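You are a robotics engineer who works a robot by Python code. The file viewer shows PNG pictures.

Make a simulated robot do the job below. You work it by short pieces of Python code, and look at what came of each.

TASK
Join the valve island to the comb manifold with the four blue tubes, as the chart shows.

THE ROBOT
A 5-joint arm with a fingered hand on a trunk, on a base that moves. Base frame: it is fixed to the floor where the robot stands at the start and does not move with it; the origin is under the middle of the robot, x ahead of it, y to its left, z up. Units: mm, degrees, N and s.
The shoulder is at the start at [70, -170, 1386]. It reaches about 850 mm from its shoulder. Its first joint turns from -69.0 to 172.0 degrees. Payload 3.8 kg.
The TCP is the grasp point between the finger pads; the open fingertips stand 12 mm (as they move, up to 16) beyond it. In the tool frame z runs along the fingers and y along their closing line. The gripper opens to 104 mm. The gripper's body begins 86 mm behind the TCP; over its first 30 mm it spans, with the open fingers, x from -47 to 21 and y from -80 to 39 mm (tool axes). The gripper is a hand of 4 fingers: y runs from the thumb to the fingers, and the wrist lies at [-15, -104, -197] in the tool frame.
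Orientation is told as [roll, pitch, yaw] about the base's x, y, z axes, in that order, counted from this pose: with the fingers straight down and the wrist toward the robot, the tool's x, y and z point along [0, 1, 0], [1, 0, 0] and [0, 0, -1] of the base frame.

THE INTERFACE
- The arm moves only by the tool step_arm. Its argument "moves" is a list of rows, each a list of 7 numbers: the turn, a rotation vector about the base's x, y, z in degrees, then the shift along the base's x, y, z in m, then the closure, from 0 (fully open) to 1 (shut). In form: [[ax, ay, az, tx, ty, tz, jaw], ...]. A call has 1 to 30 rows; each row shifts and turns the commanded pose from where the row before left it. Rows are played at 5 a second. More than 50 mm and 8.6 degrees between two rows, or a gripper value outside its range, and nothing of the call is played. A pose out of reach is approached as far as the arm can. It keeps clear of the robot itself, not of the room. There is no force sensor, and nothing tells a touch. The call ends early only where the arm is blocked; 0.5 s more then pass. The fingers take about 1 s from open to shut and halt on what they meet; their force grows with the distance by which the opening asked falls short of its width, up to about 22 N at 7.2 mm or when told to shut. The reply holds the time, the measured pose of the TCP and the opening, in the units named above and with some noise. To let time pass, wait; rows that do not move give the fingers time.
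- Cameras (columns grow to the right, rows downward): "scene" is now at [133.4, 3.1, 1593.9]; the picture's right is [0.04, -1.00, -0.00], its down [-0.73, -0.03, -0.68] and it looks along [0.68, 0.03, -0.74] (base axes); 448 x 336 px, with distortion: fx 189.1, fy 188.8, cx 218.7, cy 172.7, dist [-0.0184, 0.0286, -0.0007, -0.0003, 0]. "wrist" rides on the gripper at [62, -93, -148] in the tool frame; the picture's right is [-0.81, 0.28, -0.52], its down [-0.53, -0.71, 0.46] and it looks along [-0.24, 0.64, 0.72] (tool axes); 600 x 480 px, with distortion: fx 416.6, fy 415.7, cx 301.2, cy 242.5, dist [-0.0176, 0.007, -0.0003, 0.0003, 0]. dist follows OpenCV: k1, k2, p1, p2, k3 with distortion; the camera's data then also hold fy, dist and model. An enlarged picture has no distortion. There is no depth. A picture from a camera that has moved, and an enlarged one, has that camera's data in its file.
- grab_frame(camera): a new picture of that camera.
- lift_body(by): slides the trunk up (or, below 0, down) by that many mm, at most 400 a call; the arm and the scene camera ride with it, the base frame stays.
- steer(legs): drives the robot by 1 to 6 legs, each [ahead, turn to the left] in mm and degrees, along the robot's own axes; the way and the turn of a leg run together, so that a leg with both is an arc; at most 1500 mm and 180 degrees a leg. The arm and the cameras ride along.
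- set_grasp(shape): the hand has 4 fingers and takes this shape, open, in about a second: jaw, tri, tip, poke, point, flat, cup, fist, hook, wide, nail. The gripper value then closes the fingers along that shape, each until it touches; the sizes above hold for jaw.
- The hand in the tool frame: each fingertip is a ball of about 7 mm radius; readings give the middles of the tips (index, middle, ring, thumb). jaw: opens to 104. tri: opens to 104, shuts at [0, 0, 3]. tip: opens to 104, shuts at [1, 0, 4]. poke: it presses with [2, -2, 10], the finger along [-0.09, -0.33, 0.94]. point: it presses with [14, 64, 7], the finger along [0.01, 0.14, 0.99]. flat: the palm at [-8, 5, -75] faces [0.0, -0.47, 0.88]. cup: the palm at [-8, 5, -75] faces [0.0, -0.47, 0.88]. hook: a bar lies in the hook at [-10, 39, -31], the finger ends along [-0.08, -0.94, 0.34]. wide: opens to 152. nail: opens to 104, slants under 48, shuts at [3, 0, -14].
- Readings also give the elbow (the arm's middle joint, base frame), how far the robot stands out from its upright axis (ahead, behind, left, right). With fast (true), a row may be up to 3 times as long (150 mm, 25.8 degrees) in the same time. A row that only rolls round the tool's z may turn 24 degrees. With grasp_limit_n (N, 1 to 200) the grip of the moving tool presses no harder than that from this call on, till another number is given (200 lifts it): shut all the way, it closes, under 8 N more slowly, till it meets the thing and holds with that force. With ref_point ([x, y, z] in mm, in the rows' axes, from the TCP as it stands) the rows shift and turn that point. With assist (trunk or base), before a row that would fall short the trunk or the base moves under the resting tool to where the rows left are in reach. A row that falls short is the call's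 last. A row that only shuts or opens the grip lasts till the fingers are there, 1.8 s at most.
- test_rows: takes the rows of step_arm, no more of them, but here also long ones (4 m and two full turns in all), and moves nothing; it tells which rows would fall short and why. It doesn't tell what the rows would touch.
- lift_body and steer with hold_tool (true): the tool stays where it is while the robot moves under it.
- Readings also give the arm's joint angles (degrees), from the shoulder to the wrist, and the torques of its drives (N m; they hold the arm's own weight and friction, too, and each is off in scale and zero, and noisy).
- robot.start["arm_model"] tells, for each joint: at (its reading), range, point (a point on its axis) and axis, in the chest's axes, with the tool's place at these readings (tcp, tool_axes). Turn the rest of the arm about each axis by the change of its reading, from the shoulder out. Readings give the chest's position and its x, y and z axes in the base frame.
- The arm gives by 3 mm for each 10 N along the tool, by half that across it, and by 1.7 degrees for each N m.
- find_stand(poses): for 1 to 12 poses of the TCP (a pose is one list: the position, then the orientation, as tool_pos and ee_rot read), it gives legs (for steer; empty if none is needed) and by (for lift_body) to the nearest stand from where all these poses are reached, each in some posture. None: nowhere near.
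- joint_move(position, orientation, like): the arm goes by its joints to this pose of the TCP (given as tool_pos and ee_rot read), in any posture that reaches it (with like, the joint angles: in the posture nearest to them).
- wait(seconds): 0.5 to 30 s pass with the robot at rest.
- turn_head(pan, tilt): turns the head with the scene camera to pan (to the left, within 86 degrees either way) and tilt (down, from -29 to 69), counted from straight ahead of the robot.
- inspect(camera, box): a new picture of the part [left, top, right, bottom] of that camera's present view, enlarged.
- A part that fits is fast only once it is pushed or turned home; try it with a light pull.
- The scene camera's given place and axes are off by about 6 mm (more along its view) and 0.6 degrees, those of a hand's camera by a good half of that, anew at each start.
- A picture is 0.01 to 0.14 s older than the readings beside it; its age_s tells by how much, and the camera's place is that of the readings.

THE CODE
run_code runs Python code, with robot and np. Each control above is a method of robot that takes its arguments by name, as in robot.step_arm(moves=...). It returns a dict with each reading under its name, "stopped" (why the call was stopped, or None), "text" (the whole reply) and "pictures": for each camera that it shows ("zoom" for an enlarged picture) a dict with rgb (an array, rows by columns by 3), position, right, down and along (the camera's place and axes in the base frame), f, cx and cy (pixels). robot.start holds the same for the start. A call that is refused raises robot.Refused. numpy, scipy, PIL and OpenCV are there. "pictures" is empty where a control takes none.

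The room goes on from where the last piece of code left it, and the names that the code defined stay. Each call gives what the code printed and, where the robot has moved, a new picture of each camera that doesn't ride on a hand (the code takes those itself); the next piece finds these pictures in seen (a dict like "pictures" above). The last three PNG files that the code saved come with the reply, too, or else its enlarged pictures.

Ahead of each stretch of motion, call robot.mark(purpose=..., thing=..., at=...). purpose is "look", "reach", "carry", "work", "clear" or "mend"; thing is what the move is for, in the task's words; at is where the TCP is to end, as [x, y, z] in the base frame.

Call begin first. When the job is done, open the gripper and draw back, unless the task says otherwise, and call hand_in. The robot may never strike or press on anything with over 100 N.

Request:
begin()

```text
The code runs in /workdir/runs/start0.
time: 0.0
tool_pos: [470.7, -388.4, 1028.6]
ee_rot: [0.0, 0.0, 0.0]
opening: 103.4
shape: jaw
fingertips: [[6.1, 57.5, 3.0], [-11.3, 59.5, 3.8], [-28.3, 58.6, 0.3], [0.1, -59.8, 1.8]]
joint angles: [-53.0, 120.9, 0.0, 109.5, 0.0, -19.5, 120.9]
joint torques: [9.34, 7.67, 0.71, -0.31, 0.23, -0.29, 0.11]
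elbow: [225.7, -458.4, 1466.9]
trunk travel left (down, up): [-839.0, 101.0]
robot x, y, heading: [1.0, 0.9, -0.2]
stands out: [547.0, 272.0, 309.0, 536.0]
chest position: [-0.8, -1.0, 1386.2]
chest axes: [[1.0, 0.0, 0.0], [0.0, 1.0, 0.0003], [0.0, -0.0003, 1.0]]
head pan, tilt: [2.4, 47.3]
at 0 s; pictures: scene
```

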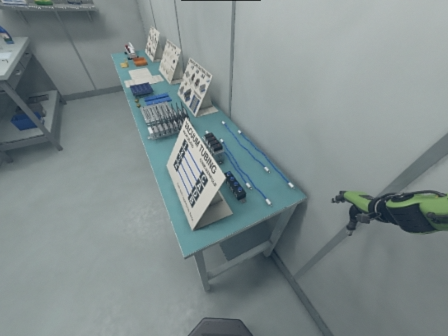

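```python
import json
print({k:v for k,v in robot.start.items() if k not in('pictures','text')})
p=robot.start['pictures']['scene']; print({k:v for k,v in p.items() if k!='rgb'})
r=robot.inspect(camera='scene',box=[150,100,310,240])
print(r['text'])
r=robot.inspect(camera='scene',box=[160,115,235,230])
r=robot.inspect(camera='scene',box=[195,115,300,215])
```

```text
{'stopped': None, 'time': 0.0, 'tool_pos': [470.7, -388.4, 1028.6], 'ee_rot': [0.0, 0.0, 0.0], 'opening': 103.4, 'shape': 'jaw', 'fingertips': [[6.1, 57.5, 3.0], [-11.3, 59.5, 3.8], [-28.3, 58.6, 0.3], [0.1, -59.8, 1.8]], 'joint angles': [-53.0, 120.9, 0.0, 109.5, 0.0, -19.5, 120.9], 'joint torques': [9.34, 7.67, 0.71, -0.31, 0.23, -0.29, 0.11], 'elbow': [225.7, -458.4, 1466.9], 'trunk travel left (down, up)': [-839.0, 101.0], 'robot x, y, heading': [1.0, 0.9, -0.2], 'stands out': [547.0, 272.0, 309.0, 536.0], 'chest position': [-0.8, -1.0, 1386.2], 'chest axes': [[1.0, 0.0, 0.0], [0.0, 1.0, 0.0003], [0.0, -0.0003, 1.0]], 'head pan, tilt': [2.4, 47.3], 'arm_model': {'at': [-53.0, 120.92, 0.0, 109.49, 0.0, -19.48, 120.91], 'range': [[-66.0, 170.0], [-23.0, 147.0], [0.0, 0.0], [2.0, 144.0], [0.0, 0.0], [-115.0, 115.0], [-172.0, 172.0]], 'point': [[69.9, -100.1, 0.1], [69.9, -169.2, 0.1], [111.7, -256.6, 31.6], [227.1, -460.5, 81.5], [283.5, -458.5, 4.6], [366.5, -403.4, -160.4], [399.7, -403.4, -204.3]], 'axis': [[0.0, -1.0, 0.0003], [-0.6019, 0.0002, 0.7986], [0.0, 0.0, 0.0], [0.6851, 0.5139, 0.5163], [0.0, 0.0, 0.0], [0.6851, 0.5139, 0.5163], [0.6019, -0.0001, -0.7986]], 'slides': [False, False, False, False, False, False, False], 'tcp': [471.0, -388.4, -357.6], 'tool_axes': [[-0.0001, 1.0, -0.0002], [1.0, 0.0001, 0.0001], [0.0001, -0.0002, -1.0]]}}
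{'position': array([ 133.4,    3.1, 1593.9]), 'right': array([ 4.160e-02, -9.991e-01, -3.000e-04]), 'down': array([-0.7347, -0.0304, -0.6777]), 'along': array([ 0.6771,  0.0284, -0.7354]), 'f': 189.1, 'cx': 218.7, 'cy': 172.7, 'fy': 188.8, 'dist': array([-0.0184,  0.0286, -0.0007, -0.0003,  0.    ]), 'model': 'radial', 'age_s': 0.019}
2.37 times; it has an f, cx and cy of its own
at 0 s; pictures: 002_zoom.png, 003_zoom.png, 004_zoom.png
```

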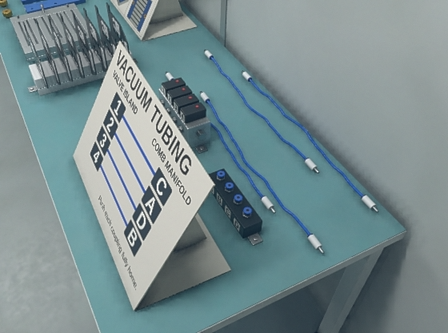

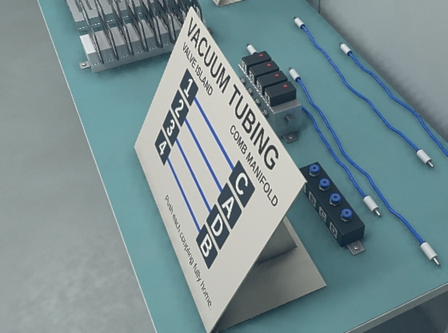

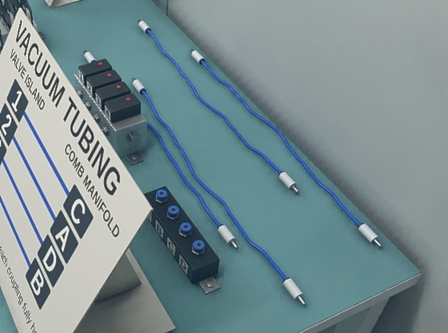

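```python
import cv2
from PIL import Image
def ray(p,u,v):
    if p.get('dist') is not None and np.any(np.array(p['dist'])!=0):
        K=np.array([[p['f'],0,p['cx']],[0,p.get('fy',p['f']),p['cy']],[0,0,1.]])
        x,y=cv2.undistortPoints(np.array([[[u,v]]],float),K,np.array(p['dist'],float))[0,0]
    else:
        x=(u-p['cx'])/p['f']; y=(v-p['cy'])/p.get('fy',p['f'])
    d=np.array(p['right'])*x+np.array(p['down'])*y+np.array(p['along'])
    return np.array(p['position'],float),d/np.linalg.norm(d)
def onz(p,u,v,z):
    o,d=ray(p,u,v); return o+d*(z-o[2])/d[2]
def proj(p,X):
    X=np.array(X,float)-p['position']
    x=X@p['right']/(X@p['along']); y=X@p['down']/(X@p['along'])
    if p.get('dist') is not None:
        k1,k2,p1,p2,k3=p['dist']; r2=x*x+y*y; s=1+k1*r2+k2*r2*r2+k3*r2**3
        x,y=x*s+2*p1*x*y+p2*(r2+2*x*x), y*s+p1*(r2+2*y*y)+2*p2*x*y
    return np.array([p['f']*x+p['cx'],p.get('fy',p['f'])*y+p['cy']])
def tri(obs):
    A=np.zeros((3,3));b=np.zeros(3);rs=[]
    for p,u,v in obs:
        o,d=ray(p,u,v);M=np.eye(3)-np.outer(d,d);A+=M;b+=M@o;rs.append((o,M))
    X=np.linalg.solve(A,b)
    return X,[round(float(np.linalg.norm(M@(X-o))),1) for o,M in rs]
def save(p,name,s=1):
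    im=Image.fromarray(p['rgb'] if isinstance(p,dict) else p)
    if s!=1: im=im.resize((int(im.width*s),int(im.height*s)),Image.LANCZOS)
    im.save(name)
np.set_printoptions(precision=1,suppress=True)
def zoom(cam,box):
    r=robot.inspect(camera=cam,box=[int(b) for b in box]); return r['pictures']['zoom']
S0=robot.start['pictures']['scene']
z1=zoom('scene',[190,120,265,176]); z2=zoom('scene',[215,160,290,216]); z3=zoom('scene',[170,180,320,310])
print({k:v for k,v in z1.items() if k!='rgb'}, z1['rgb'].shape)
save(z1,'a.png',2);save(z2,'b.png',2);save(z3,'c.png',2)
```

```text
{'position': array([ 133.4,    3.1, 1593.9]), 'right': array([ 0., -1., -0.]), 'down': array([-0.7, -0. , -0.7]), 'along': array([ 0.7,  0. , -0.7]), 'f': 1121.3, 'cx': 171.5, 'cy': 313.1, 'age_s': 0.019} (333, 448, 3)
at 0 s; pictures: a.png, b.png, c.png
```

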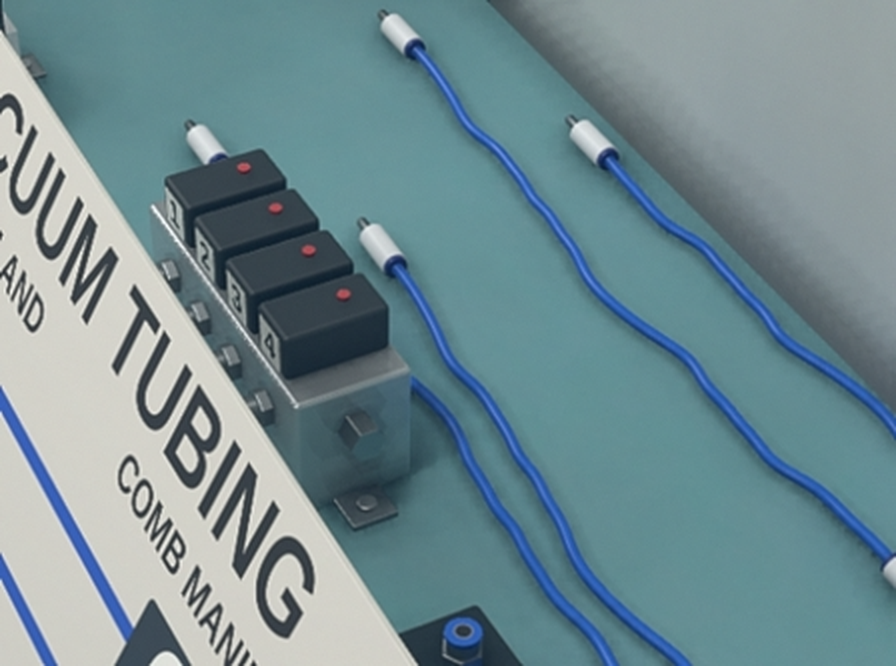

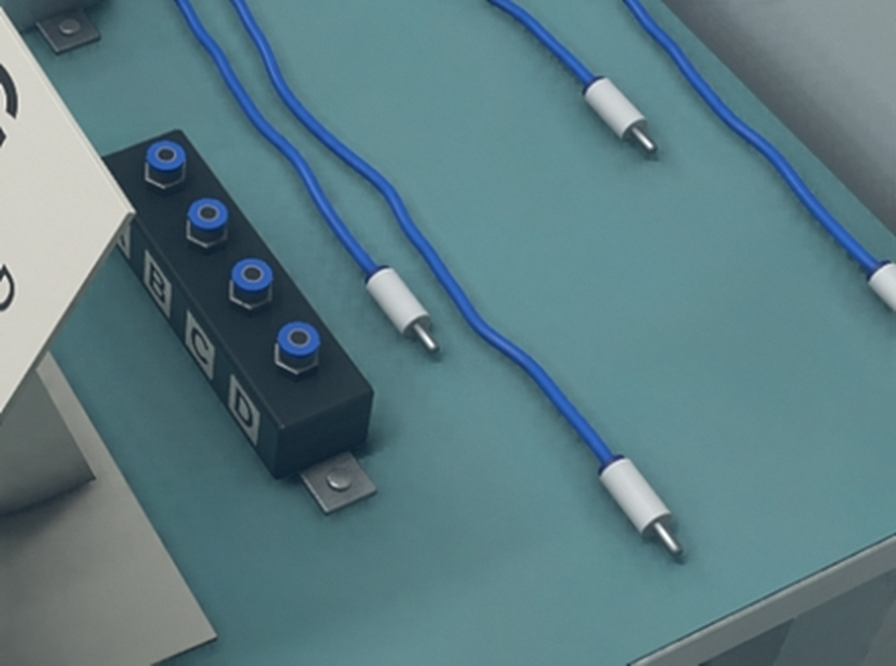

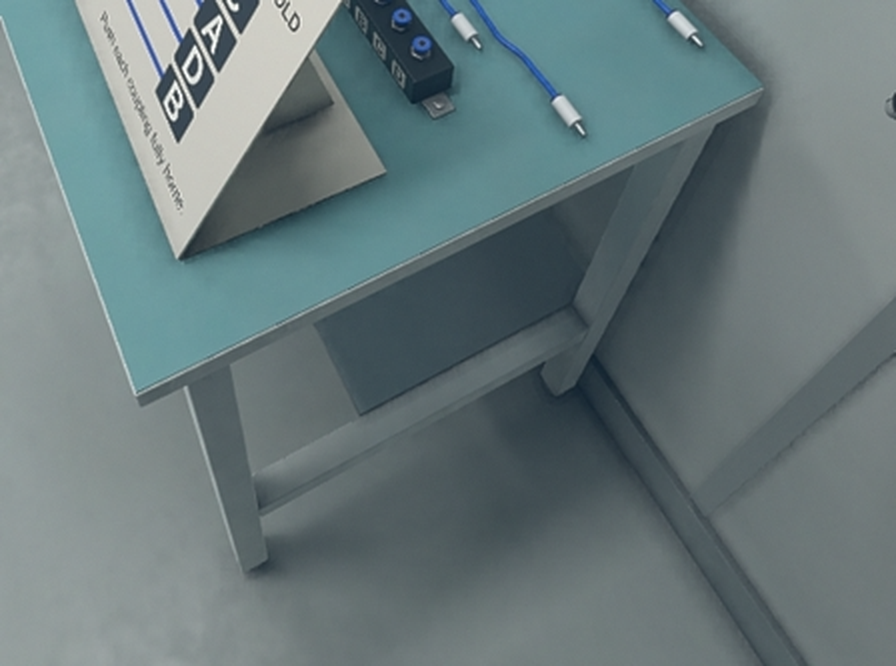

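```python
for n,(u,v) in dict(f1=(245,570),f2=(267,562),g1=(556,396),g2=(575,386),wall1=(595,357),wall2=(795,660),wall3=(580,385),wall4=(760,665)).items():
    print(n,onz(z3,u/2,v/2,0))
for H in (700,750,800,850,900):
    a=onz(z3,137/2,395/2,H);b=onz(z3,762/2,89/2,H);c=onz(z3,2/2,20/2,H)
    print(H,a,b,c,np.linalg.norm(a-b),np.degrees(np.arctan2(*(c-a)[1::-1])),np.degrees(np.arctan2(*(b-a)[1::-1])), 'leg',onz(z3,186/2,388/2,H-30),onz(z3,231/2,367/2,H-30),onz(z3,716/2,123/2,H-30))
```

```text
f1 [422.8 112.7   0. ]
f2 [433.9  82.1   0. ]
g1 [ 680.6 -359.9    0. ]
g2 [ 697.3 -392.2    0. ]
wall1 [ 744.8 -431.4    0. ]
wall2 [ 349.5 -637.8    0. ]
wall3 [ 699.2 -400.5    0. ]
wall4 [ 342.  -589.1    0. ]
700 [425.6 172.8 700. ] [ 783.9 -474.7  700. ] [847.5 405.4 700. ] 740.0302310078997 28.860550431952657 -61.047283330872204 leg [443.5 134.2 670. ] [464.2  94.5 670. ] [ 756.4 -426.1  670. ]
750 [409.3 163.3 750. ] [ 747.5 -448.   750. ] [807.6 382.9 750. ] 698.6368854990117 28.860550431952674 -61.047283330872204 leg [426.7 127.1 720. ] [446.3  89.5 720. ] [ 722.7 -402.9  720. ]
800 [392.9 153.8 800. ] [ 711.1 -421.3  800. ] [767.6 360.4 800. ] 657.2435399901236 28.860550431952664 -61.04728333087221 leg [409.9 120.  770. ] [428.4  84.6 770. ] [ 688.9 -379.6  770. ]
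850 [376.6 144.4 850. ] [ 674.7 -394.5  850. ] [727.7 337.9 850. ] 615.8501944812357 28.860550431952667 -61.047283330872204 leg [393.2 112.9 820. ] [410.5  79.6 820. ] [ 655.2 -356.4  820. ]
900 [360.2 134.9 900. ] [ 638.3 -367.8  900. ] [687.7 315.4 900. ] 574.4568489723478 28.860550431952667 -61.047283330872204 leg [376.4 105.8 870. ] [392.6  74.7 870. ] [ 621.5 -333.2  870. ]
at 0 s; pictures: none, as the robot has not moved
```

```python
H=775.
Q=onz(z3,137/2,395/2,H); th=np.radians(28.9)
U=np.array([np.cos(th),np.sin(th),0]);V=np.array([np.sin(th),-np.cos(th),0])
def B(X): X=np.array(X)-Q; return np.array([X@U,X@V,X[2]])
print(Q,B([0,0,0]))
def sh(n,p,u,v,h=0,s=2): print(n,B(onz(p,u/s,v/s,H+h)))
sh('chart front near',z3,180,258);sh('chart base back near',z3,385,173)
sh('comb near bottom L',z2,278,477);sh('comb near bottom R',z2,367,443);sh('comb bolt',z2,339,480,3)
for h in (30,40,50):
  for n,(u,v) in zip('ABCD',[(166,155),(208,213),(252,274),(298,338)]): sh(n+str(h),z2,u,v,h)
sh('valve bolt',z1,367,502,3);sh('valve near bottom L',z1,305,503);sh('valve near bottom R',z1,409,470)
sh('t1 near',z2,398,298,7);sh('t2 near',z2,634,495,7);sh('t3 near',z2,615,107,7);sh('t4 near',z3,683,26,7)
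sh('t1 far',z1,205,143,7);sh('t2 far',z1,380,243,7);sh('t3 far',z1,400,33,7);sh('t4 far',z1,590,140,7)
z4=zoom('scene',[155,105,245,235]);save(z4,'a.png',2);print(z4['rgb'].shape)
z5=zoom('scene',[140,85,215,141]);save(z5,'b.png',2)
save(S0,'c.png',3)
```

```text
[401.1 158.6 775. ] [-427.8  -55.  -775. ]
chart front near [95.5 74.5  0. ]
chart base back near [ 88.6 282.3  -0. ]
comb near bottom L [146.2 347.5   0. ]
comb near bottom R [144.2 392.1   0. ]
comb bolt [131.3 369.3   3. ]
A30 [312.8 381.1  30. ]
B30 [271.8 381.1  30. ]
C30 [230.6 380.9  30. ]
D30 [189.6 380.7  30. ]
A40 [304.9 376.4  40. ]
B40 [264.4 376.3  40. ]
C40 [223.8 376.2  40. ]
D40 [183.2 376.   40. ]
A50 [297.  371.6  50. ]
B50 [257.  371.6  50. ]
C50 [216.9 371.4  50. ]
D50 [176.9 371.2  50. ]
valve bolt [436.6 392.7   3. ]
valve near bottom L [453.1 364.8   0. ]
valve near bottom R [451.1 425.1   0. ]
t1 near [203.6 445.3   7. ]
t2 near [ 65.7 477.4   7. ]
t3 near [259.  609.3   7. ]
t4 near [ 98.2 656.    7. ]
t1 far [759.1 444.9   7. ]
t2 far [622.9 495.9   7. ]
t3 far [813.4 608.2   7. ]
t4 far [656.2 658.1   7. ]
(333, 448, 3)
at 0 s; pictures: a.png, b.png, c.png
```

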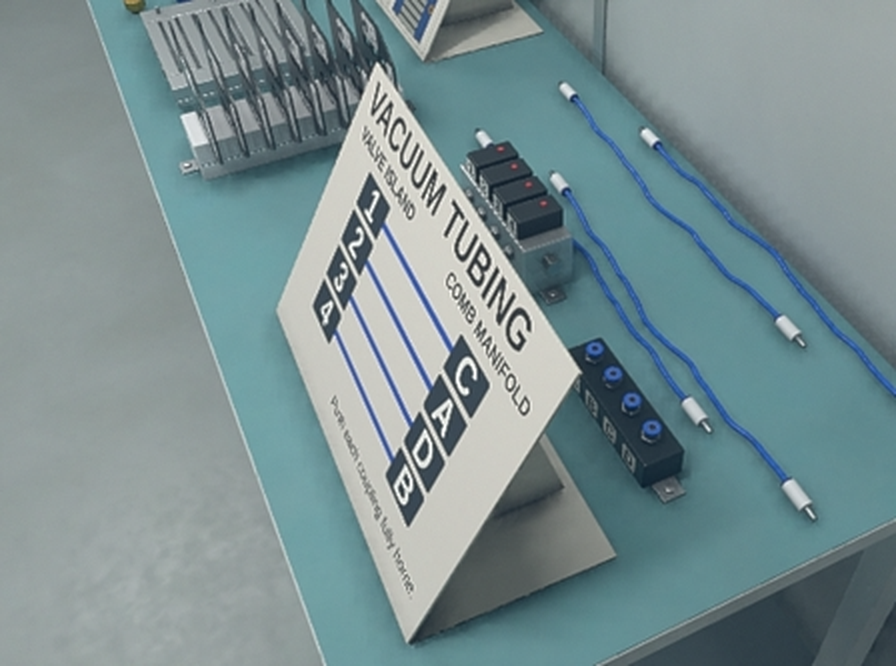

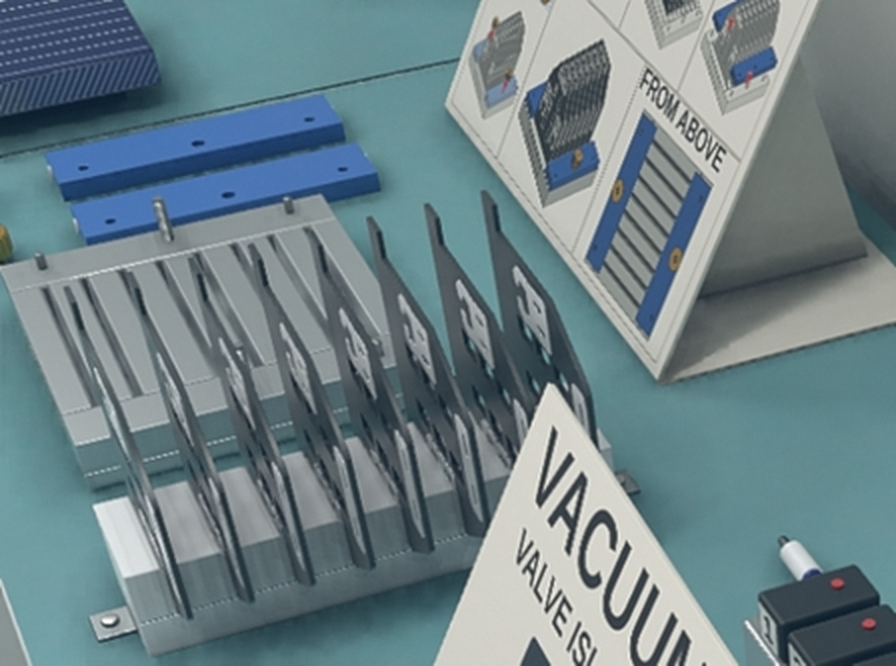

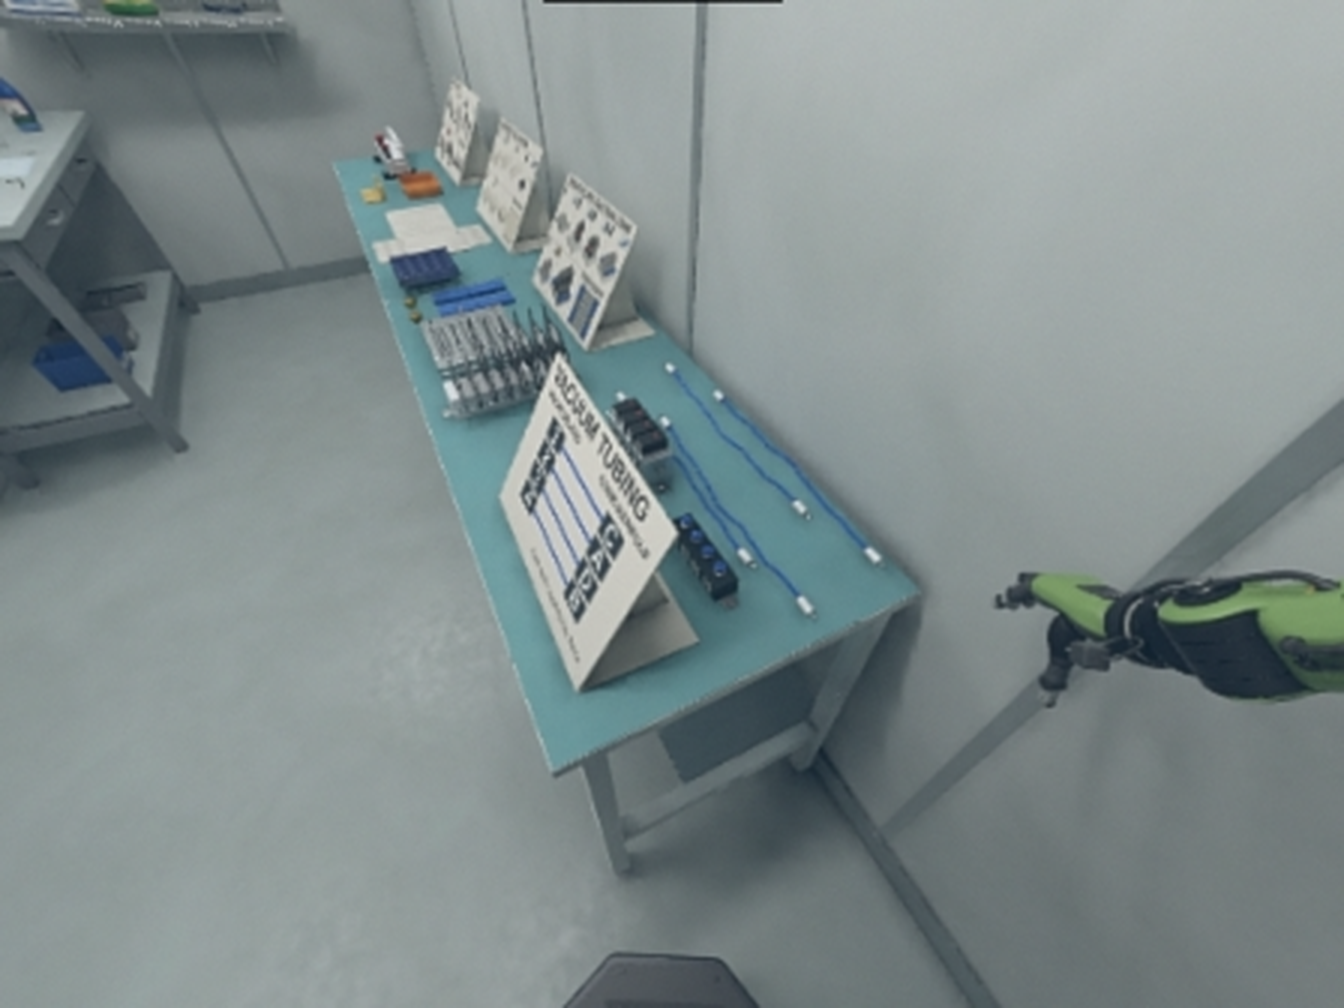

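```python
z6=zoom('scene',[196,128,232,168]);
a=z1['rgb'][90:270,55:235]
save(a,'a.png',5)
H=860.
Q=onz(z3,137/2,395/2,H)
print(Q,B([0,0,0]),B(S0['position']))
sh('chart front near',z4,410,642);sh('chart front far',z4,277,312);sh('chart base back near',z4,617,557)
for h in (200,230,260,290): sh('top near',z4,580,375,h);sh('top far',z4,378,62,h)
sh('valve bolt',z1,367,502,3);sh('valve near bottom L',z1,305,503);sh('valve near bottom R',z1,409,470)
for h in (50,55,60,65): sh('valve near top L',z1,297,405,h)
for h in (25,30,35,40):
  for n,(u,v) in zip('1234',[(168,272),(198,315),(228,358),(262,405)]): sh(n,z1,u,v,h)
sh('rack near L',z5,150,650);sh('rack near R',z5,615,490); sh('chart2',z5,665,378)
save(z6,'b.png',2)
```

```text
[373.3 142.5 860. ] [-395.7  -55.7 -860. ] [-277.4    6.1  733.9]
chart front near [85.3 66.5  0. ]
chart front far [499.5  74.8   0. ]
chart base back near [ 78.4 254.2  -0. ]
top near [125.1 236.7 200. ]
top far [596.6 250.8 200. ]
top near [102.5 223.7 230. ]
top far [547.5 237.1 230. ]
top near [ 79.9 210.8 260. ]
top far [498.4 223.3 260. ]
top near [ 57.3 197.8 290. ]
top far [449.3 209.6 290. ]
valve bolt [391.  351.8   3. ]
valve near bottom L [406.1 326.9   0. ]
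valve near bottom R [404.2 381.    0. ]
valve near top L [418.8 329.7  50. ]
valve near top L [413.7 327.4  55. ]
valve near top L [408.6 325.   60. ]
valve near top L [403.5 322.6  65. ]
1 [563.4 326.9  25. ]
2 [525.8 326.7  25. ]
3 [489.7 326.5  25. ]
4 [451.6 326.8  25. ]
1 [557.5 324.7  30. ]
2 [520.2 324.4  30. ]
3 [484.3 324.2  30. ]
4 [446.5 324.5  30. ]
1 [551.6 322.4  35. ]
2 [514.5 322.2  35. ]
3 [478.9 322.   35. ]
4 [441.4 322.2  35. ]
1 [545.6 320.2  40. ]
2 [508.8 319.9  40. ]
3 [473.5 319.7  40. ]
4 [436.2 320.   40. ]
rack near L [767.9  60.3   0. ]
rack near R [797.8 335.2   0. ]
chart2 [897.5 406.    0. ]
at 0 s; pictures: a.png, b.png
```

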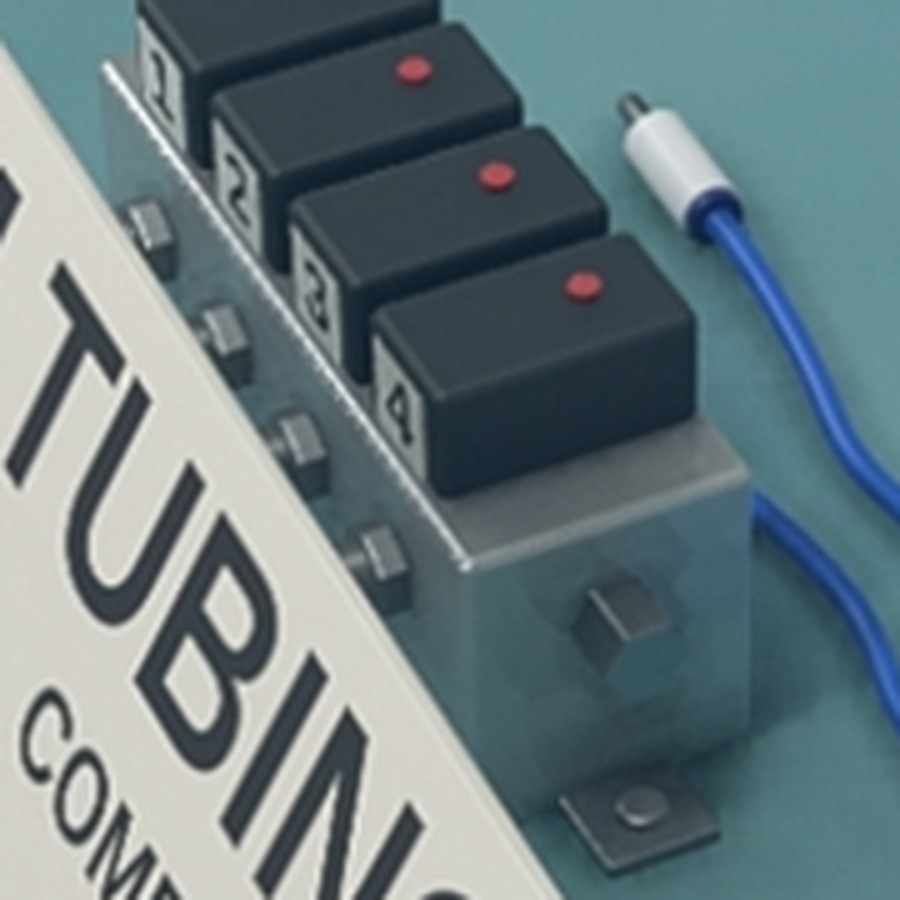

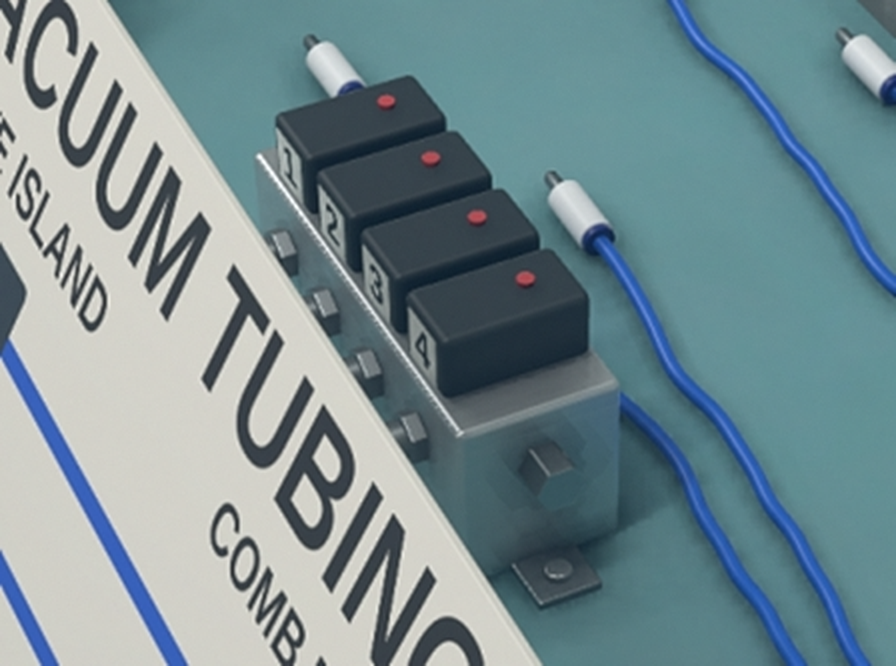

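```python
from scipy.spatial.transform import Rotation as Rot
from scipy.optimize import least_squares
AM=robot.start['arm_model']; JI=[0,1,3,5,6]
q0=np.array(AM['at'])[JI]; JP=np.array(AM['point'])[JI]; JA=np.array(AM['axis'])[JI]; JA=JA/np.linalg.norm(JA,axis=1)[:,None]
RNG=np.array(AM['range'])[JI]; T0=np.array(AM['tcp']); R0=np.array(AM['tool_axes']).T
RD=np.array([[0,1,0],[1,0,0],[0,0,-1.]]).T
def rod(a,t):
    K=np.array([[0,-a[2],a[1]],[a[2],0,-a[0]],[-a[1],a[0],0]]); return np.eye(3)+np.sin(t)*K+(1-np.cos(t))*K@K
def Rz(d): return rod([0,0,1],np.radians(d))
def fk(q,st=None):
    # st=(x,y,heading,chest z); returns tcp,R,joint points
    R=np.eye(3);t=np.zeros(3);P=[]
    if st is not None: R=Rz(st[2]);t=np.array([st[0],st[1],st[3]],float)
    for i in range(5):
        P.append(R@JP[i]+t)
        Ri=rod(JA[i],np.radians(q[i]-q0[i])); t=t+R@(JP[i]-Ri@JP[i]); R=R@Ri
    return R@T0+t,R@R0,np.array(P)
def rpy2R(e): return Rot.from_euler('xyz',e,degrees=True).as_matrix()@RD
def R2rpy(R): return Rot.from_matrix(R@RD.T).as_euler('xyz',degrees=True)
print(fk(q0,(0,0,0,1386)))
print(fk([0,0,0,0,0]))
for rows in ([[0,0,0,0.05,0,0,0]],[[0,0,0,0,0.15,0,0]],[[0,0,0,0,0,-0.1,0]],[[0,0,30,0,0,0,0]],[[20,0,0,0,0,0,0]],[[0,0,90,0,0.2,0,0]]):
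    r=robot.test_rows(moves=rows); print(rows,{k:v for k,v in r.items() if k not in('pictures',)})
```

```text
(array([ 471. , -388.4, 1028.4]), array([[-0.,  1.,  0.],
       [ 1.,  0., -0.],
       [-0.,  0., -1.]]), array([[  69.9, -100.1, 1386.1],
       [  69.9, -169.2, 1386.1],
       [ 227.1, -460.5, 1467.5],
       [ 366.5, -403.4, 1225.6],
       [ 399.7, -403.4, 1181.7]]))
(array([  34.7, -154.4, -843.3]), array([[ 0. ,  0.8, -0.6],
       [ 1. , -0. , -0. ],
       [-0. , -0.6, -0.8]]), array([[  69.9, -100.1,    0.1],
       [  69.9, -169.2,    0.1],
       [  99.6, -169.3, -339.5],
       [  70. , -169.3, -622.9],
       [  70. , -169.4, -677.9]]))
[[0, 0, 0, 0.05, 0, 0, 0]] {'stopped': None, 'text': "would fall short: row 1 (row 1: the arm can't take that pose from this posture; short by 47.0 mm and 0.0 degrees; no clear posture reaches the last pose from here; with assist the robot looks for a place from which the rows are in reach)\nfingertips at the last pose, as now bent (base frame): [[579.0, -383.0, 1025.0], [580.0, -400.0, 1024.0], [580.0, -417.0, 1028.0], [462.0, -389.0, 1026.0]]", 'would fall short': "row 1 (row 1: the arm can't take that pose from this posture; short by 47.0 mm and 0.0 degrees; no clear posture reaches the last pose from here; with assist the robot looks for a place from which the rows are in reach)", 'fingertips at the last pose, as now bent (base frame)': [[579.0, -383.0, 1025.0], [580.0, -400.0, 1024.0], [580.0, -417.0, 1028.0], [462.0, -389.0, 1026.0]]}
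[[0, 0, 0, 0, 0.15, 0, 0]] {'stopped': None, 'text': "would fall short: row 1 (row 1: the arm can't take that pose from this posture; short by 138.0 mm and 0.0 degrees; no clear posture reaches the last pose from here; with assist the robot looks for a place from which the rows are in reach)\nfingertips at the last pose, as now bent (base frame): [[529.0, -233.0, 1025.0], [530.0, -250.0, 1024.0], [530.0, -267.0, 1028.0], [412.0, -239.0, 1026.0]]", 'would fall short': "row 1 (row 1: the arm can't take that pose from this posture; short by 138.0 mm and 0.0 degrees; no clear posture reaches the last pose from here; with assist the robot looks for a place from which the rows are in reach)", 'fingertips at the last pose, as now bent (base frame)': [[529.0, -233.0, 1025.0], [530.0, -250.0, 1024.0], [530.0, -267.0, 1028.0], [412.0, -239.0, 1026.0]]}
[[0, 0, 0, 0, 0, -0.1, 0]] {'stopped': None, 'text': "would fall short: row 1 (row 1: the arm can't take that pose from this posture; short by 98.0 mm and 0.0 degrees; the last pose is in reach with the trunk moved by -100.0 mm; with assist the robot looks for a place from which the rows are in reach)\nfingertips at the last pose, as now bent (base frame): [[529.0, -383.0, 925.0], [530.0, -400.0, 924.0], [530.0, -417.0, 928.0], [412.0, -389.0, 926.0]]", 'would fall short': "row 1 (row 1: the arm can't take that pose from this posture; short by 98.0 mm and 0.0 degrees; the last pose is in reach with the trunk moved by -100.0 mm; with assist the robot looks for a place from which the rows are in reach)", 'fingertips at the last pose, as now bent (base frame)': [[529.0, -383.0, 925.0], [530.0, -400.0, 924.0], [530.0, -417.0, 928.0], [412.0, -389.0, 926.0]]}
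[[0, 0, 30, 0, 0, 0, 0]] {'stopped': None, 'text': "would fall short: row 1 (row 1: the arm can't take that pose from this posture; short by 2.0 mm and 26.0 degrees; no clear posture reaches the last pose from here; with assist the robot looks for a place from which the rows are in reach)\nfingertips at the last pose, as now bent (base frame): [[518.0, -355.0, 1025.0], [528.0, -369.0, 1024.0], [536.0, -383.0, 1028.0], [420.0, -418.0, 1026.0]]", 'would fall short': "row 1 (row 1: the arm can't take that pose from this posture; short by 2.0 mm and 26.0 degrees; no clear posture reaches the last pose from here; with assist the robot looks for a place from which the rows are in reach)", 'fingertips at the last pose, as now bent (base frame)': [[518.0, -355.0, 1025.0], [528.0, -369.0, 1024.0], [536.0, -383.0, 1028.0], [420.0, -418.0, 1026.0]]}
[[20, 0, 0, 0, 0, 0, 0]] {'stopped': None, 'text': "would fall short: row 1 (row 1: the arm can't take that pose from this posture; short by 2.0 mm and 16.0 degrees; no clear posture reaches the last pose from here; with assist the robot looks for a place from which the rows are in reach)\nfingertips at the last pose, as now bent (base frame): [[529.0, -382.0, 1028.0], [530.0, -398.0, 1021.0], [530.0, -415.0, 1019.0], [412.0, -388.0, 1027.0]]", 'would fall short': "row 1 (row 1: the arm can't take that pose from this posture; short by 2.0 mm and 16.0 degrees; no clear posture reaches the last pose from here; with assist the robot looks for a place from which the rows are in reach)", 'fingertips at the last pose, as now bent (base frame)': [[529.0, -382.0, 1028.0], [530.0, -398.0, 1021.0], [530.0, -415.0, 1019.0], [412.0, -388.0, 1027.0]]}
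[[0, 0, 90, 0, 0.2, 0, 0]] {'stopped': None, 'text': "would fall short: row 1 (row 1: the arm can't take that pose from this posture; short by 197.0 mm and 89.0 degrees; no clear posture reaches the last pose from here; with assist the robot looks for a place from which the rows are in reach)\nfingertips at the last pose, as now bent (base frame): [[465.0, -131.0, 1025.0], [482.0, -130.0, 1024.0], [499.0, -130.0, 1028.0], [471.0, -248.0, 1026.0]]", 'would fall short': "row 1 (row 1: the arm can't take that pose from this posture; short by 197.0 mm and 89.0 degrees; no clear posture reaches the last pose from here; with assist the robot looks for a place from which the rows are in reach)", 'fingertips at the last pose, as now bent (base frame)': [[465.0, -131.0, 1025.0], [482.0, -130.0, 1024.0], [499.0, -130.0, 1028.0], [471.0, -248.0, 1026.0]]}
at 0 s; pictures: scene
```

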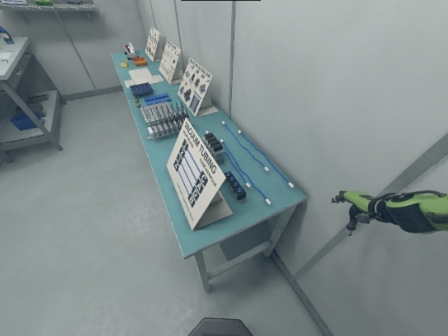

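```python
def W(u,v,h=0): return Q+U*u+V*v+np.array([0,0,h])
ZU=np.array([0,0,1.])
def stand(u,v,hd,z): p=W(u,v); return (p[0],p[1],np.degrees(th)+hd,z)
near={}
for n,(p,a,b) in dict(t1=(z2,398,298),t2=(z2,634,495),t3=(z2,615,107),t4=(z3,683,26)).items(): near[n]=onz(p,a/2,b/2,H+6.5); print(n,B(near[n]))
far={}
for n,(p,a,b) in dict(t1=(z1,205,143),t2=(z1,380,243),t3=(z1,400,33),t4=(z1,590,140)).items(): far[n]=onz(p,a/2,b/2,H+6.5); print(n,B(far[n]))
comb={}
for n,(u,v) in zip('ABCD',[(166,155),(208,213),(252,274),(298,338)]): comb[n]=onz(z2,u/2,v/2,H+45); print(n,B(comb[n]))
rng=np.random.default_rng(0)
def solve(fun,seeds,lo=RNG[:,0],hi=RNG[:,1],tol=0.3):
    out=[]
    for s in seeds:
        s=np.clip(s,lo+1e-3,hi-1e-3)
        r=least_squares(fun,s,bounds=(lo,hi),max_nfev=40)
        if np.linalg.norm(r.fun)<tol and not any(np.abs(r.x-o).max()<1 for o in out): out.append(r.x)
    return out
SEEDS=[np.array(s,float) for s in ([-40,110,100,-20,110],[30,30,70,-40,0],[30,20,60,-60,90],[30,20,60,-60,-90],[60,10,40,-80,0],[0,50,90,0,60],[-20,40,100,30,-60],[0,10,100,40,100],[90,60,60,-60,-120])]
def pick_ik(X,pdir,sg,st,seeds=SEEDS):
    # pinch line horizontal, across the coupling; sg=-1 pin to -x
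    y=np.cross(-ZU,sg*pdir)
    def f(q):
        t,R,P=fk(q,st); return np.r_[t-X,200*(R[:,1]-y)]
    out=[]
    for q in solve(f,seeds):
        t,R,P=fk(q,st); al=np.degrees(np.arctan2(R[:,2]@pdir,-R[2,2])); out.append((q,al,R,P))
    return out
def ins_ik(X,pdir,pt,st,seeds=SEEDS):
    def f(q):
        t,R,P=fk(q,st); return np.r_[t-X,200*(R@pt-pdir)]
    return [(q,)+fk(q,st)[1:] for q in solve(f,seeds)]
import time
t0=time.time()
for (u,v,hd) in [(-320,0,-29),(-320,150,0),(-320,250,0),(-320,250,30)]:
  for z in (1150,1300,1450):
    st=stand(u,v,hd,z); print('--',u,v,hd,z)
    for n in ('t1','t4'):
      for sg in (-1,1):
        for q,al,R,P in pick_ik(near[n],-U,sg,st): print('  ',n,sg,q,round(al),'elbow',B(P[2]),'wrist',B(P[3]))
print(time.time()-t0)
```

```text
t1 [182.3 398.9   6.5]
t2 [ 58.7 427.7   6.5]
t3 [232.  545.9   6.5]
t4 [ 87.9 587.8   6.5]
t1 [680.  398.6   6.5]
t2 [558.  444.2   6.5]
t3 [728.7 544.9   6.5]
t4 [587.8 589.6   6.5]
A [266.1 333.   45. ]
B [230.2 332.9  45. ]
C [194.3 332.8  45. ]
D [158.4 332.6  45. ]
-- -320 0 -29 1150
   t4 -1 [  7.3  26.8  97.1 -26.2 109.5] -78 elbow [-355.8  348.7   -6.8] wrist [-107.9  483.3   34.1]
   t4 -1 [ 28.2  19.8  98.7 -84.5  68.8] -31 elbow [-241.7  368.7   22.8] wrist [-25.4 483.3 168.6]
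-- -320 0 -29 1300
   t4 -1 [ 12.4  18.8  81.1 -37.5  84.2] -49 elbow [-308.   325.1  132.5] wrist [-71.2 483.3 124. ]
   t4 -1 [  9.8  19.3  77.2 -22.   92.1] -61 elbow [-322.1  320.8  129.4] wrist [-91.4 483.3  90. ]
-- -320 0 -29 1450
-- -320 150 0 1150
   t4 1 [-65.8 132.1  61.   83.2  57.1] 19 elbow [-30.2 571.1 356.6] wrist [165.4 692.2 188.5]
   t4 1 [ -6.7  43.9  51.9  98.4 -64.5] -135 elbow [-249.   554.6   43.6] wrist [ -62.4  692.1 -122.2]
-- -320 150 0 1300
-- -320 150 0 1450
-- -320 250 0 1150
   t4 1 [-55.3 135.5  85.9  63.2  63.2] 15 elbow [-34.1 657.3 403.4] wrist [154.6 692.2 192.7]
   t4 1 [-20.   40.9  80.3  76.4 -71.1] -130 elbow [-310.1  641.7   38.9] wrist [ -72.2  692.1 -109.7]
-- -320 250 0 1300
-- -320 250 0 1450
-- -320 250 30 1150
   t1 1 [-56.2 120.6  78.9  71.8  88.7] 35 elbow [109.9 534.6 361.8] wrist [307.9 503.4 159.2]
   t1 1 [  -1.3   30.9   47.7  111.7 -112.7] -174 elbow [-67.6 501.4  -1.7] wrist [ 147.7  503.3 -188.3]
-- -320 250 30 1300
   t1 1 [-51.7  86.6 110.9  -0.3  25.2] -25 elbow [ -3.2 653.9 404.4] wrist [111.2 503.4 191.1]
   t1 1 [ -2.1  22.1  26.8 103.9 -94.8] -136 elbow [-95.1 462.9 124.6] wrist [  35.   503.3 -125.7]
   t4 -1 [ -62.6   69.9  127.4  -88.1 -171.4] -31 elbow [-93.2 682.7 360.1] wrist [-26.7 483.3 167.7]
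-- -320 250 30 1450
   t4 -1 [-32.8  38.5  96.2 -79.8 140.4] -11 elbow [-172.1  604.1  350.5] wrist [ 35.6 483.3 197.2]
   t4 -1 [  11.7   32.    40.1 -104.8   80.8] 48 elbow [ -9.3 473.6 314. ] wrist [223.8 483.3 150.3]
   t4 1 [-42.5  42.1  58.9  48.7 -31.4] -53 elbow [-189.2  633.   384.4] wrist [-60.9 692.1 136.9]
24.11966347694397
at 0 s; pictures: none, as the robot has not moved
```

```python
_,Rq0,Pq0=fk([0,0,0,0,0]); tq0=fk([0,0,0,0,0])[0]
SH=Pq0[1]; eU=Pq0[2]-Pq0[1]; eF=Pq0[3]-Pq0[2]; L1=np.linalg.norm(eU);L2=np.linalg.norm(eF)
WT=Rq0.T@(Pq0[3]-tq0); RT=Rq0.T@np.array([0,0,-1.]); NT=Rq0.T@np.array([0,-1.,0]); print(WT,RT*100,NT*100,L1,L2)
dU=np.arctan2(eU[0],-eU[2]); dF=np.arctan2(eF[0],-eF[2])
def nrm(a): return a/np.linalg.norm(a,axis=-1,keepdims=True)
def dot(a,b): return (a*b).sum(-1)
def rotn(n,a,t): return a*np.cos(t)[...,None]+np.cross(n,a)*np.sin(t)[...,None]
def aik(Wc,r,nt,sgn):
    # chest-frame wrist centre, roll axis, tool's reference normal; returns constraint residual and q
    d=Wc-SH; D=np.linalg.norm(d,axis=-1); dh=d/D[...,None]
    n=sgn*nrm(np.cross(dh,r))
    c=(L1**2+D**2-L2**2)/(2*L1*D); ok=np.abs(c)<1
    b=np.arccos(np.clip(c,-1,1)); uh=rotn(n,dh,-b); E=SH+L1*uh
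    dn=rotn(n,uh,-dU+0*b)           # zero-config -z of upper arm
    ax=np.cross(n,dn)               # zero-config +x of the upper arm
    res=ax[...,1]
    q1=np.arctan2(ax[...,2],ax[...,0]); q2=np.arctan2(-dn[...,1],-n[...,1])
    fd=rotn(n,nrm(Wc-E),-dF+0*b)
    q4=np.arctan2(dot(np.cross(dn,fd),n),dot(dn,fd)); q6=np.arctan2(dot(np.cross(fd,r),n),dot(fd,r))
    q7=np.arctan2(dot(np.cross(n,nt),r),dot(n,nt))
    return np.where(ok,res,np.nan),np.degrees(np.stack([q1,q2,q4,q6,q7],-1))
for q in (q0,[30,20,60,-60,50]):
    t,R,P=fk(q)
    for s in (1,-1): print(q,aik(t+R@WT,R@RT,R@NT,s))
```

```text
[ -14.9 -104.4 -197.3] [ 0.  60.2 79.9] [-100.    0.    0.] 340.871662066532 284.97084061356173
[-53.  120.9 109.5 -19.5 120.9] (array(-0.), array([-53. , 120.9, 109.5, -19.5, 120.9]))
[-53.  120.9 109.5 -19.5 120.9] (array(-0.9), array([  24.2,  -11. ,  109.5, -102.8,  -59.1]))
[30, 20, 60, -60, 50] (array(-0.3), array([ -97.3,  168. ,   60. ,   -5.6, -130. ]))
[30, 20, 60, -60, 50] (array(-0.), array([ 30.,  20.,  60., -60.,  50.]))
at 0 s; pictures: none, as the robot has not moved
```

```python
def Bv(X): X=X-Q; return np.stack([X@U,X@V,X[...,2]],-1)
def dbox(P,lo,hi): 
    d=np.maximum(np.array(lo)-P,P-np.array(hi)); return np.linalg.norm(np.maximum(d,0),axis=-1)+np.minimum(d.max(-1),0)
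CH=dict(u0=80,u1=500,v0=67,v1=220,h1=258); WALL=640.
def dchart(P):
    a=np.array([CH['v0'],0.]);b=np.array([CH['v1'],CH['h1']]);p=P[...,1:]
    s=np.clip(((p-a)@(b-a))/((b-a)@(b-a)),0,1); d2=np.linalg.norm(p-a-s[...,None]*(b-a),axis=-1)
    du=np.maximum(np.maximum(CH['u0']-P[...,0],P[...,0]-CH['u1']),0)
    return np.hypot(d2,du)
def envd(X):
    P=Bv(X)
    return np.stack([dbox(P,[0,0,-900],[3000,612,0]),WALL-P[...,1],dchart(P),dbox(P,[405,327,0],[600,381,85]),dbox(P,[130,312,0],[295,353,45]),dbox(P,[765,50,0],[1100,340,170])],-1)
HP=np.array([[62,-93,-148,28],[40,-80,-150,25],[-15,-104,-197,45],[-15,-72,-153,42],[-13,-40,-115,36],[-13,0,-95,34],[-30,20,-75,17],[5,20,-75,17],[5,-50,-75,17],[0,-35,-40,12],[5,32,-45,12],[-28,25,-45,14]],float)
def clear(t,R,E,S):
    # t (N,3) R (N,3,3) elbow E, shoulder S -> min clearance by obstacle
    hp=t[:,None]+np.einsum('nij,kj->nki',R,HP[:,:3]); Wc=hp[:,2]
    s=np.linspace(0,1,7)[None,:,None]
    ap=np.concatenate([Wc[:,None]+s*(E-Wc)[:,None],E[:,None]+s*(S-E)[:,None]],1)
    rr=np.r_[HP[:,3],np.linspace(45,55,7),np.full(7,55.)]
    return (envd(np.concatenate([hp,ap],1))-rr[None,:,None]).min(1)
def Rzv(d):
    d=np.radians(d);c,s=np.cos(d),np.sin(d);o=np.zeros_like(d)
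    return np.stack([np.stack([c,-s,o],-1),np.stack([s,c,o],-1),np.stack([o,o,o+1],-1)],-2)
def scan(t,Rs,par,sts,marg=4):
    # one-parameter family of tool axes Rs (K,3,3) at tcp t; sts (M,4) -> list of solutions
    sts=np.array(sts,float); Rb=Rzv(sts[:,2]); o=np.c_[sts[:,:2],sts[:,3]]
    Wc=t+Rs@WT; r=Rs@RT; nt=Rs@NT
    Wl=np.einsum('mji,mkj->mki',Rb,Wc[None]-o[:,None]); rl=np.einsum('mji,kj->mki',Rb,r); nl=np.einsum('mji,kj->mki',Rb,nt)
    out=[]
    for sg in (1,-1):
        res,q=aik(Wl,rl,nl,sg)
        okq=((q>RNG[:,0]+marg)&(q<RNG[:,1]-marg)).all(-1)
        cr=(res[:,:-1]*res[:,1:]<=0)&okq[:,:-1]&okq[:,1:]&(np.abs(np.diff(q,axis=1)).max(-1)<25)
        m,k=np.nonzero(cr)
        if len(m)==0: continue
        w=res[m,k]/(res[m,k]-res[m,k+1]+1e-12); qq=q[m,k]+w[:,None]*(q[m,k+1]-q[m,k]); pp=par[k]+w*(par[k+1]-par[k])
        a1=np.radians(qq[:,0]);a2=np.radians(qq[:,1])
        ax=np.c_[np.cos(a1),0*a1,np.sin(a1)]; dn=np.c_[np.sin(a1)*np.cos(a2),-np.sin(a2),-np.cos(a1)*np.cos(a2)]
        El=SH+eU[0]*ax-eU[2]*dn
        E=np.einsum('mij,mj->mi',Rb[m],El)+o[m]; S=Rb[m]@SH+o[m]
        c=clear(np.tile(t,(len(m),1)),Rs[k],E,S)
        out.append(np.c_[m,pp,qq,c.min(1),c.argmin(1),Bv(E)])
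    return np.concatenate(out) if out else np.zeros((0,12))
def Rpick(pdir,sg,al):
    a=np.radians(al); z=-ZU*np.cos(a)+pdir*np.sin(a); y=np.cross(-ZU,sg*pdir); return np.c_[np.cross(y,z),y,z]
def ptool(sg,al): a=np.radians(al); return np.array([sg*np.cos(a),0,np.sin(a)])
def Rdown(sg,al,az):
    # az: heading of the tool's z over the table, counted from +u to the left
    hz=Rz(az)@U; a=np.radians(al); z=hz*np.cos(a)-ZU*np.sin(a); x=sg*(-hz*np.sin(a)-ZU*np.cos(a)); return np.c_[x,np.cross(z,x),z]
als=np.arange(22,62,2.)
grid=[(u,v,hd,z) for u in (-330,-400) for v in range(-200,301,100) for hd in range(-90,91,10) for z in range(1000,1490,40)]
G=np.array(grid,float); sts=np.array([stand(*g) for g in grid])
for n in near:
  for sg in (-1,1):
    s=scan(near[n],np.array([Rpick(-U,sg,a) for a in als]),als,sts); s=s[s[:,7]>10]
    print(n,sg,len(s))
    for key in sorted(set(map(tuple,G[s[:,0].astype(int),:2]))):
        ss=s[(G[s[:,0].astype(int),:2]==key).all(1)]; g=G[ss[:,0].astype(int)]
        print('   ',np.array(key),len(ss),'hd',g[:,2].min(),g[:,2].max(),'z',g[:,3].min(),g[:,3].max(),'al',ss[:,1].min().round(),ss[:,1].max().round(),'q6',ss[:,5].min().round(),ss[:,5].max().round())
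```

```text
t1 -1 0
t1 1 0
t2 -1 32
    [-400. -200.] 8 hd 10.0 20.0 z 1120.0 1280.0 al 22.0 40.0 q6 -110.0 -87.0
    [-400. -100.] 4 hd 10.0 20.0 z 1280.0 1400.0 al 25.0 38.0 q6 -107.0 -81.0
    [-400.    0.] 4 hd 20.0 30.0 z 1360.0 1440.0 al 23.0 37.0 q6 -109.0 -84.0
    [-400.  100.] 2 hd 30.0 30.0 z 1440.0 1480.0 al 32.0 39.0 q6 -103.0 -93.0
    [-400.  300.] 1 hd 40.0 40.0 z 1480.0 1480.0 al 36.0 36.0 q6 -107.0 -107.0
    [-330. -200.] 7 hd 0.0 10.0 z 1200.0 1400.0 al 23.0 39.0 q6 -108.0 -70.0
    [-330. -100.] 4 hd 10.0 20.0 z 1320.0 1480.0 al 27.0 35.0 q6 -109.0 -67.0
    [-330.    0.] 2 hd 20.0 20.0 z 1440.0 1480.0 al 29.0 37.0 q6 -100.0 -90.0
t2 1 14
    [-400.  100.] 3 hd 10.0 10.0 z 1040.0 1120.0 al 29.0 38.0 q6 84.0 100.0
    [-400.  200.] 4 hd 10.0 20.0 z 1000.0 1200.0 al 23.0 35.0 q6 62.0 77.0
    [-330.  100.] 4 hd 0.0 0.0 z 1000.0 1120.0 al 28.0 40.0 q6 75.0 97.0
    [-330.  200.] 3 hd 10.0 10.0 z 1120.0 1200.0 al 22.0 38.0 q6 48.0 70.0
t3 -1 22
    [-400.  100.] 4 hd 40.0 50.0 z 1040.0 1200.0 al 27.0 33.0 q6 -108.0 -95.0
    [-400.  200.] 2 hd 40.0 40.0 z 1240.0 1280.0 al 29.0 32.0 q6 -108.0 -100.0
    [-400.  300.] 3 hd 40.0 50.0 z 1280.0 1360.0 al 22.0 38.0 q6 -107.0 -99.0
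    [-330.    0.] 4 hd 30.0 40.0 z 1040.0 1200.0 al 30.0 38.0 q6 -106.0 -94.0
    [-330.  100.] 6 hd 30.0 40.0 z 1200.0 1360.0 al 25.0 47.0 q6 -110.0 -85.0
    [-330.  200.] 2 hd 30.0 30.0 z 1360.0 1400.0 al 22.0 27.0 q6 -103.0 -94.0
    [-330.  300.] 1 hd 40.0 40.0 z 1400.0 1400.0 al 35.0 35.0 q6 -100.0 -100.0
t3 1 0
t4 -1 0
t4 1 0
at 0 s; pictures: none, as the robot has not moved
```

```python
zh=zoom('scene',[320,160,448,256]); 
img=cv2.resize(zh['rgb'],None,fx=2.5,fy=2.5,interpolation=cv2.INTER_CUBIC)
t=np.array(robot.start['tool_pos']);R=rpy2R(robot.start['ee_rot'])
for k in list(HP)+[list(f)+[7] for f in robot.start['fingertips']]:
    X=t+R@np.array(k[:3]); c=proj(zh,X)*2.5; r=k[3]*zh['f']/((X-zh['position'])@zh['along'])*2.5
    cv2.circle(img,tuple(int(a) for a in c),int(r),(255,0,0),1)
save(img,'a.png'); save(zh,'b.png',2.5)
w=robot.grab_frame(camera='wrist')['pictures']['wrist']; save(w,'c.png',1.5); print({k:v for k,v in w.items() if k!='rgb'})
```

```text
{'position': array([ 375.7, -326.1, 1176.4]), 'right': array([ 0.3, -0.8,  0.5]), 'down': array([-0.7, -0.5, -0.5]), 'along': array([ 0.6, -0.2, -0.7]), 'f': 416.6, 'cx': 301.2, 'cy': 242.5, 'fy': 415.7, 'dist': array([-0.,  0., -0.,  0.,  0.]), 'model': 'radial', 'age_s': 0.026}
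at 0 s; pictures: a.png, b.png, c.png
```

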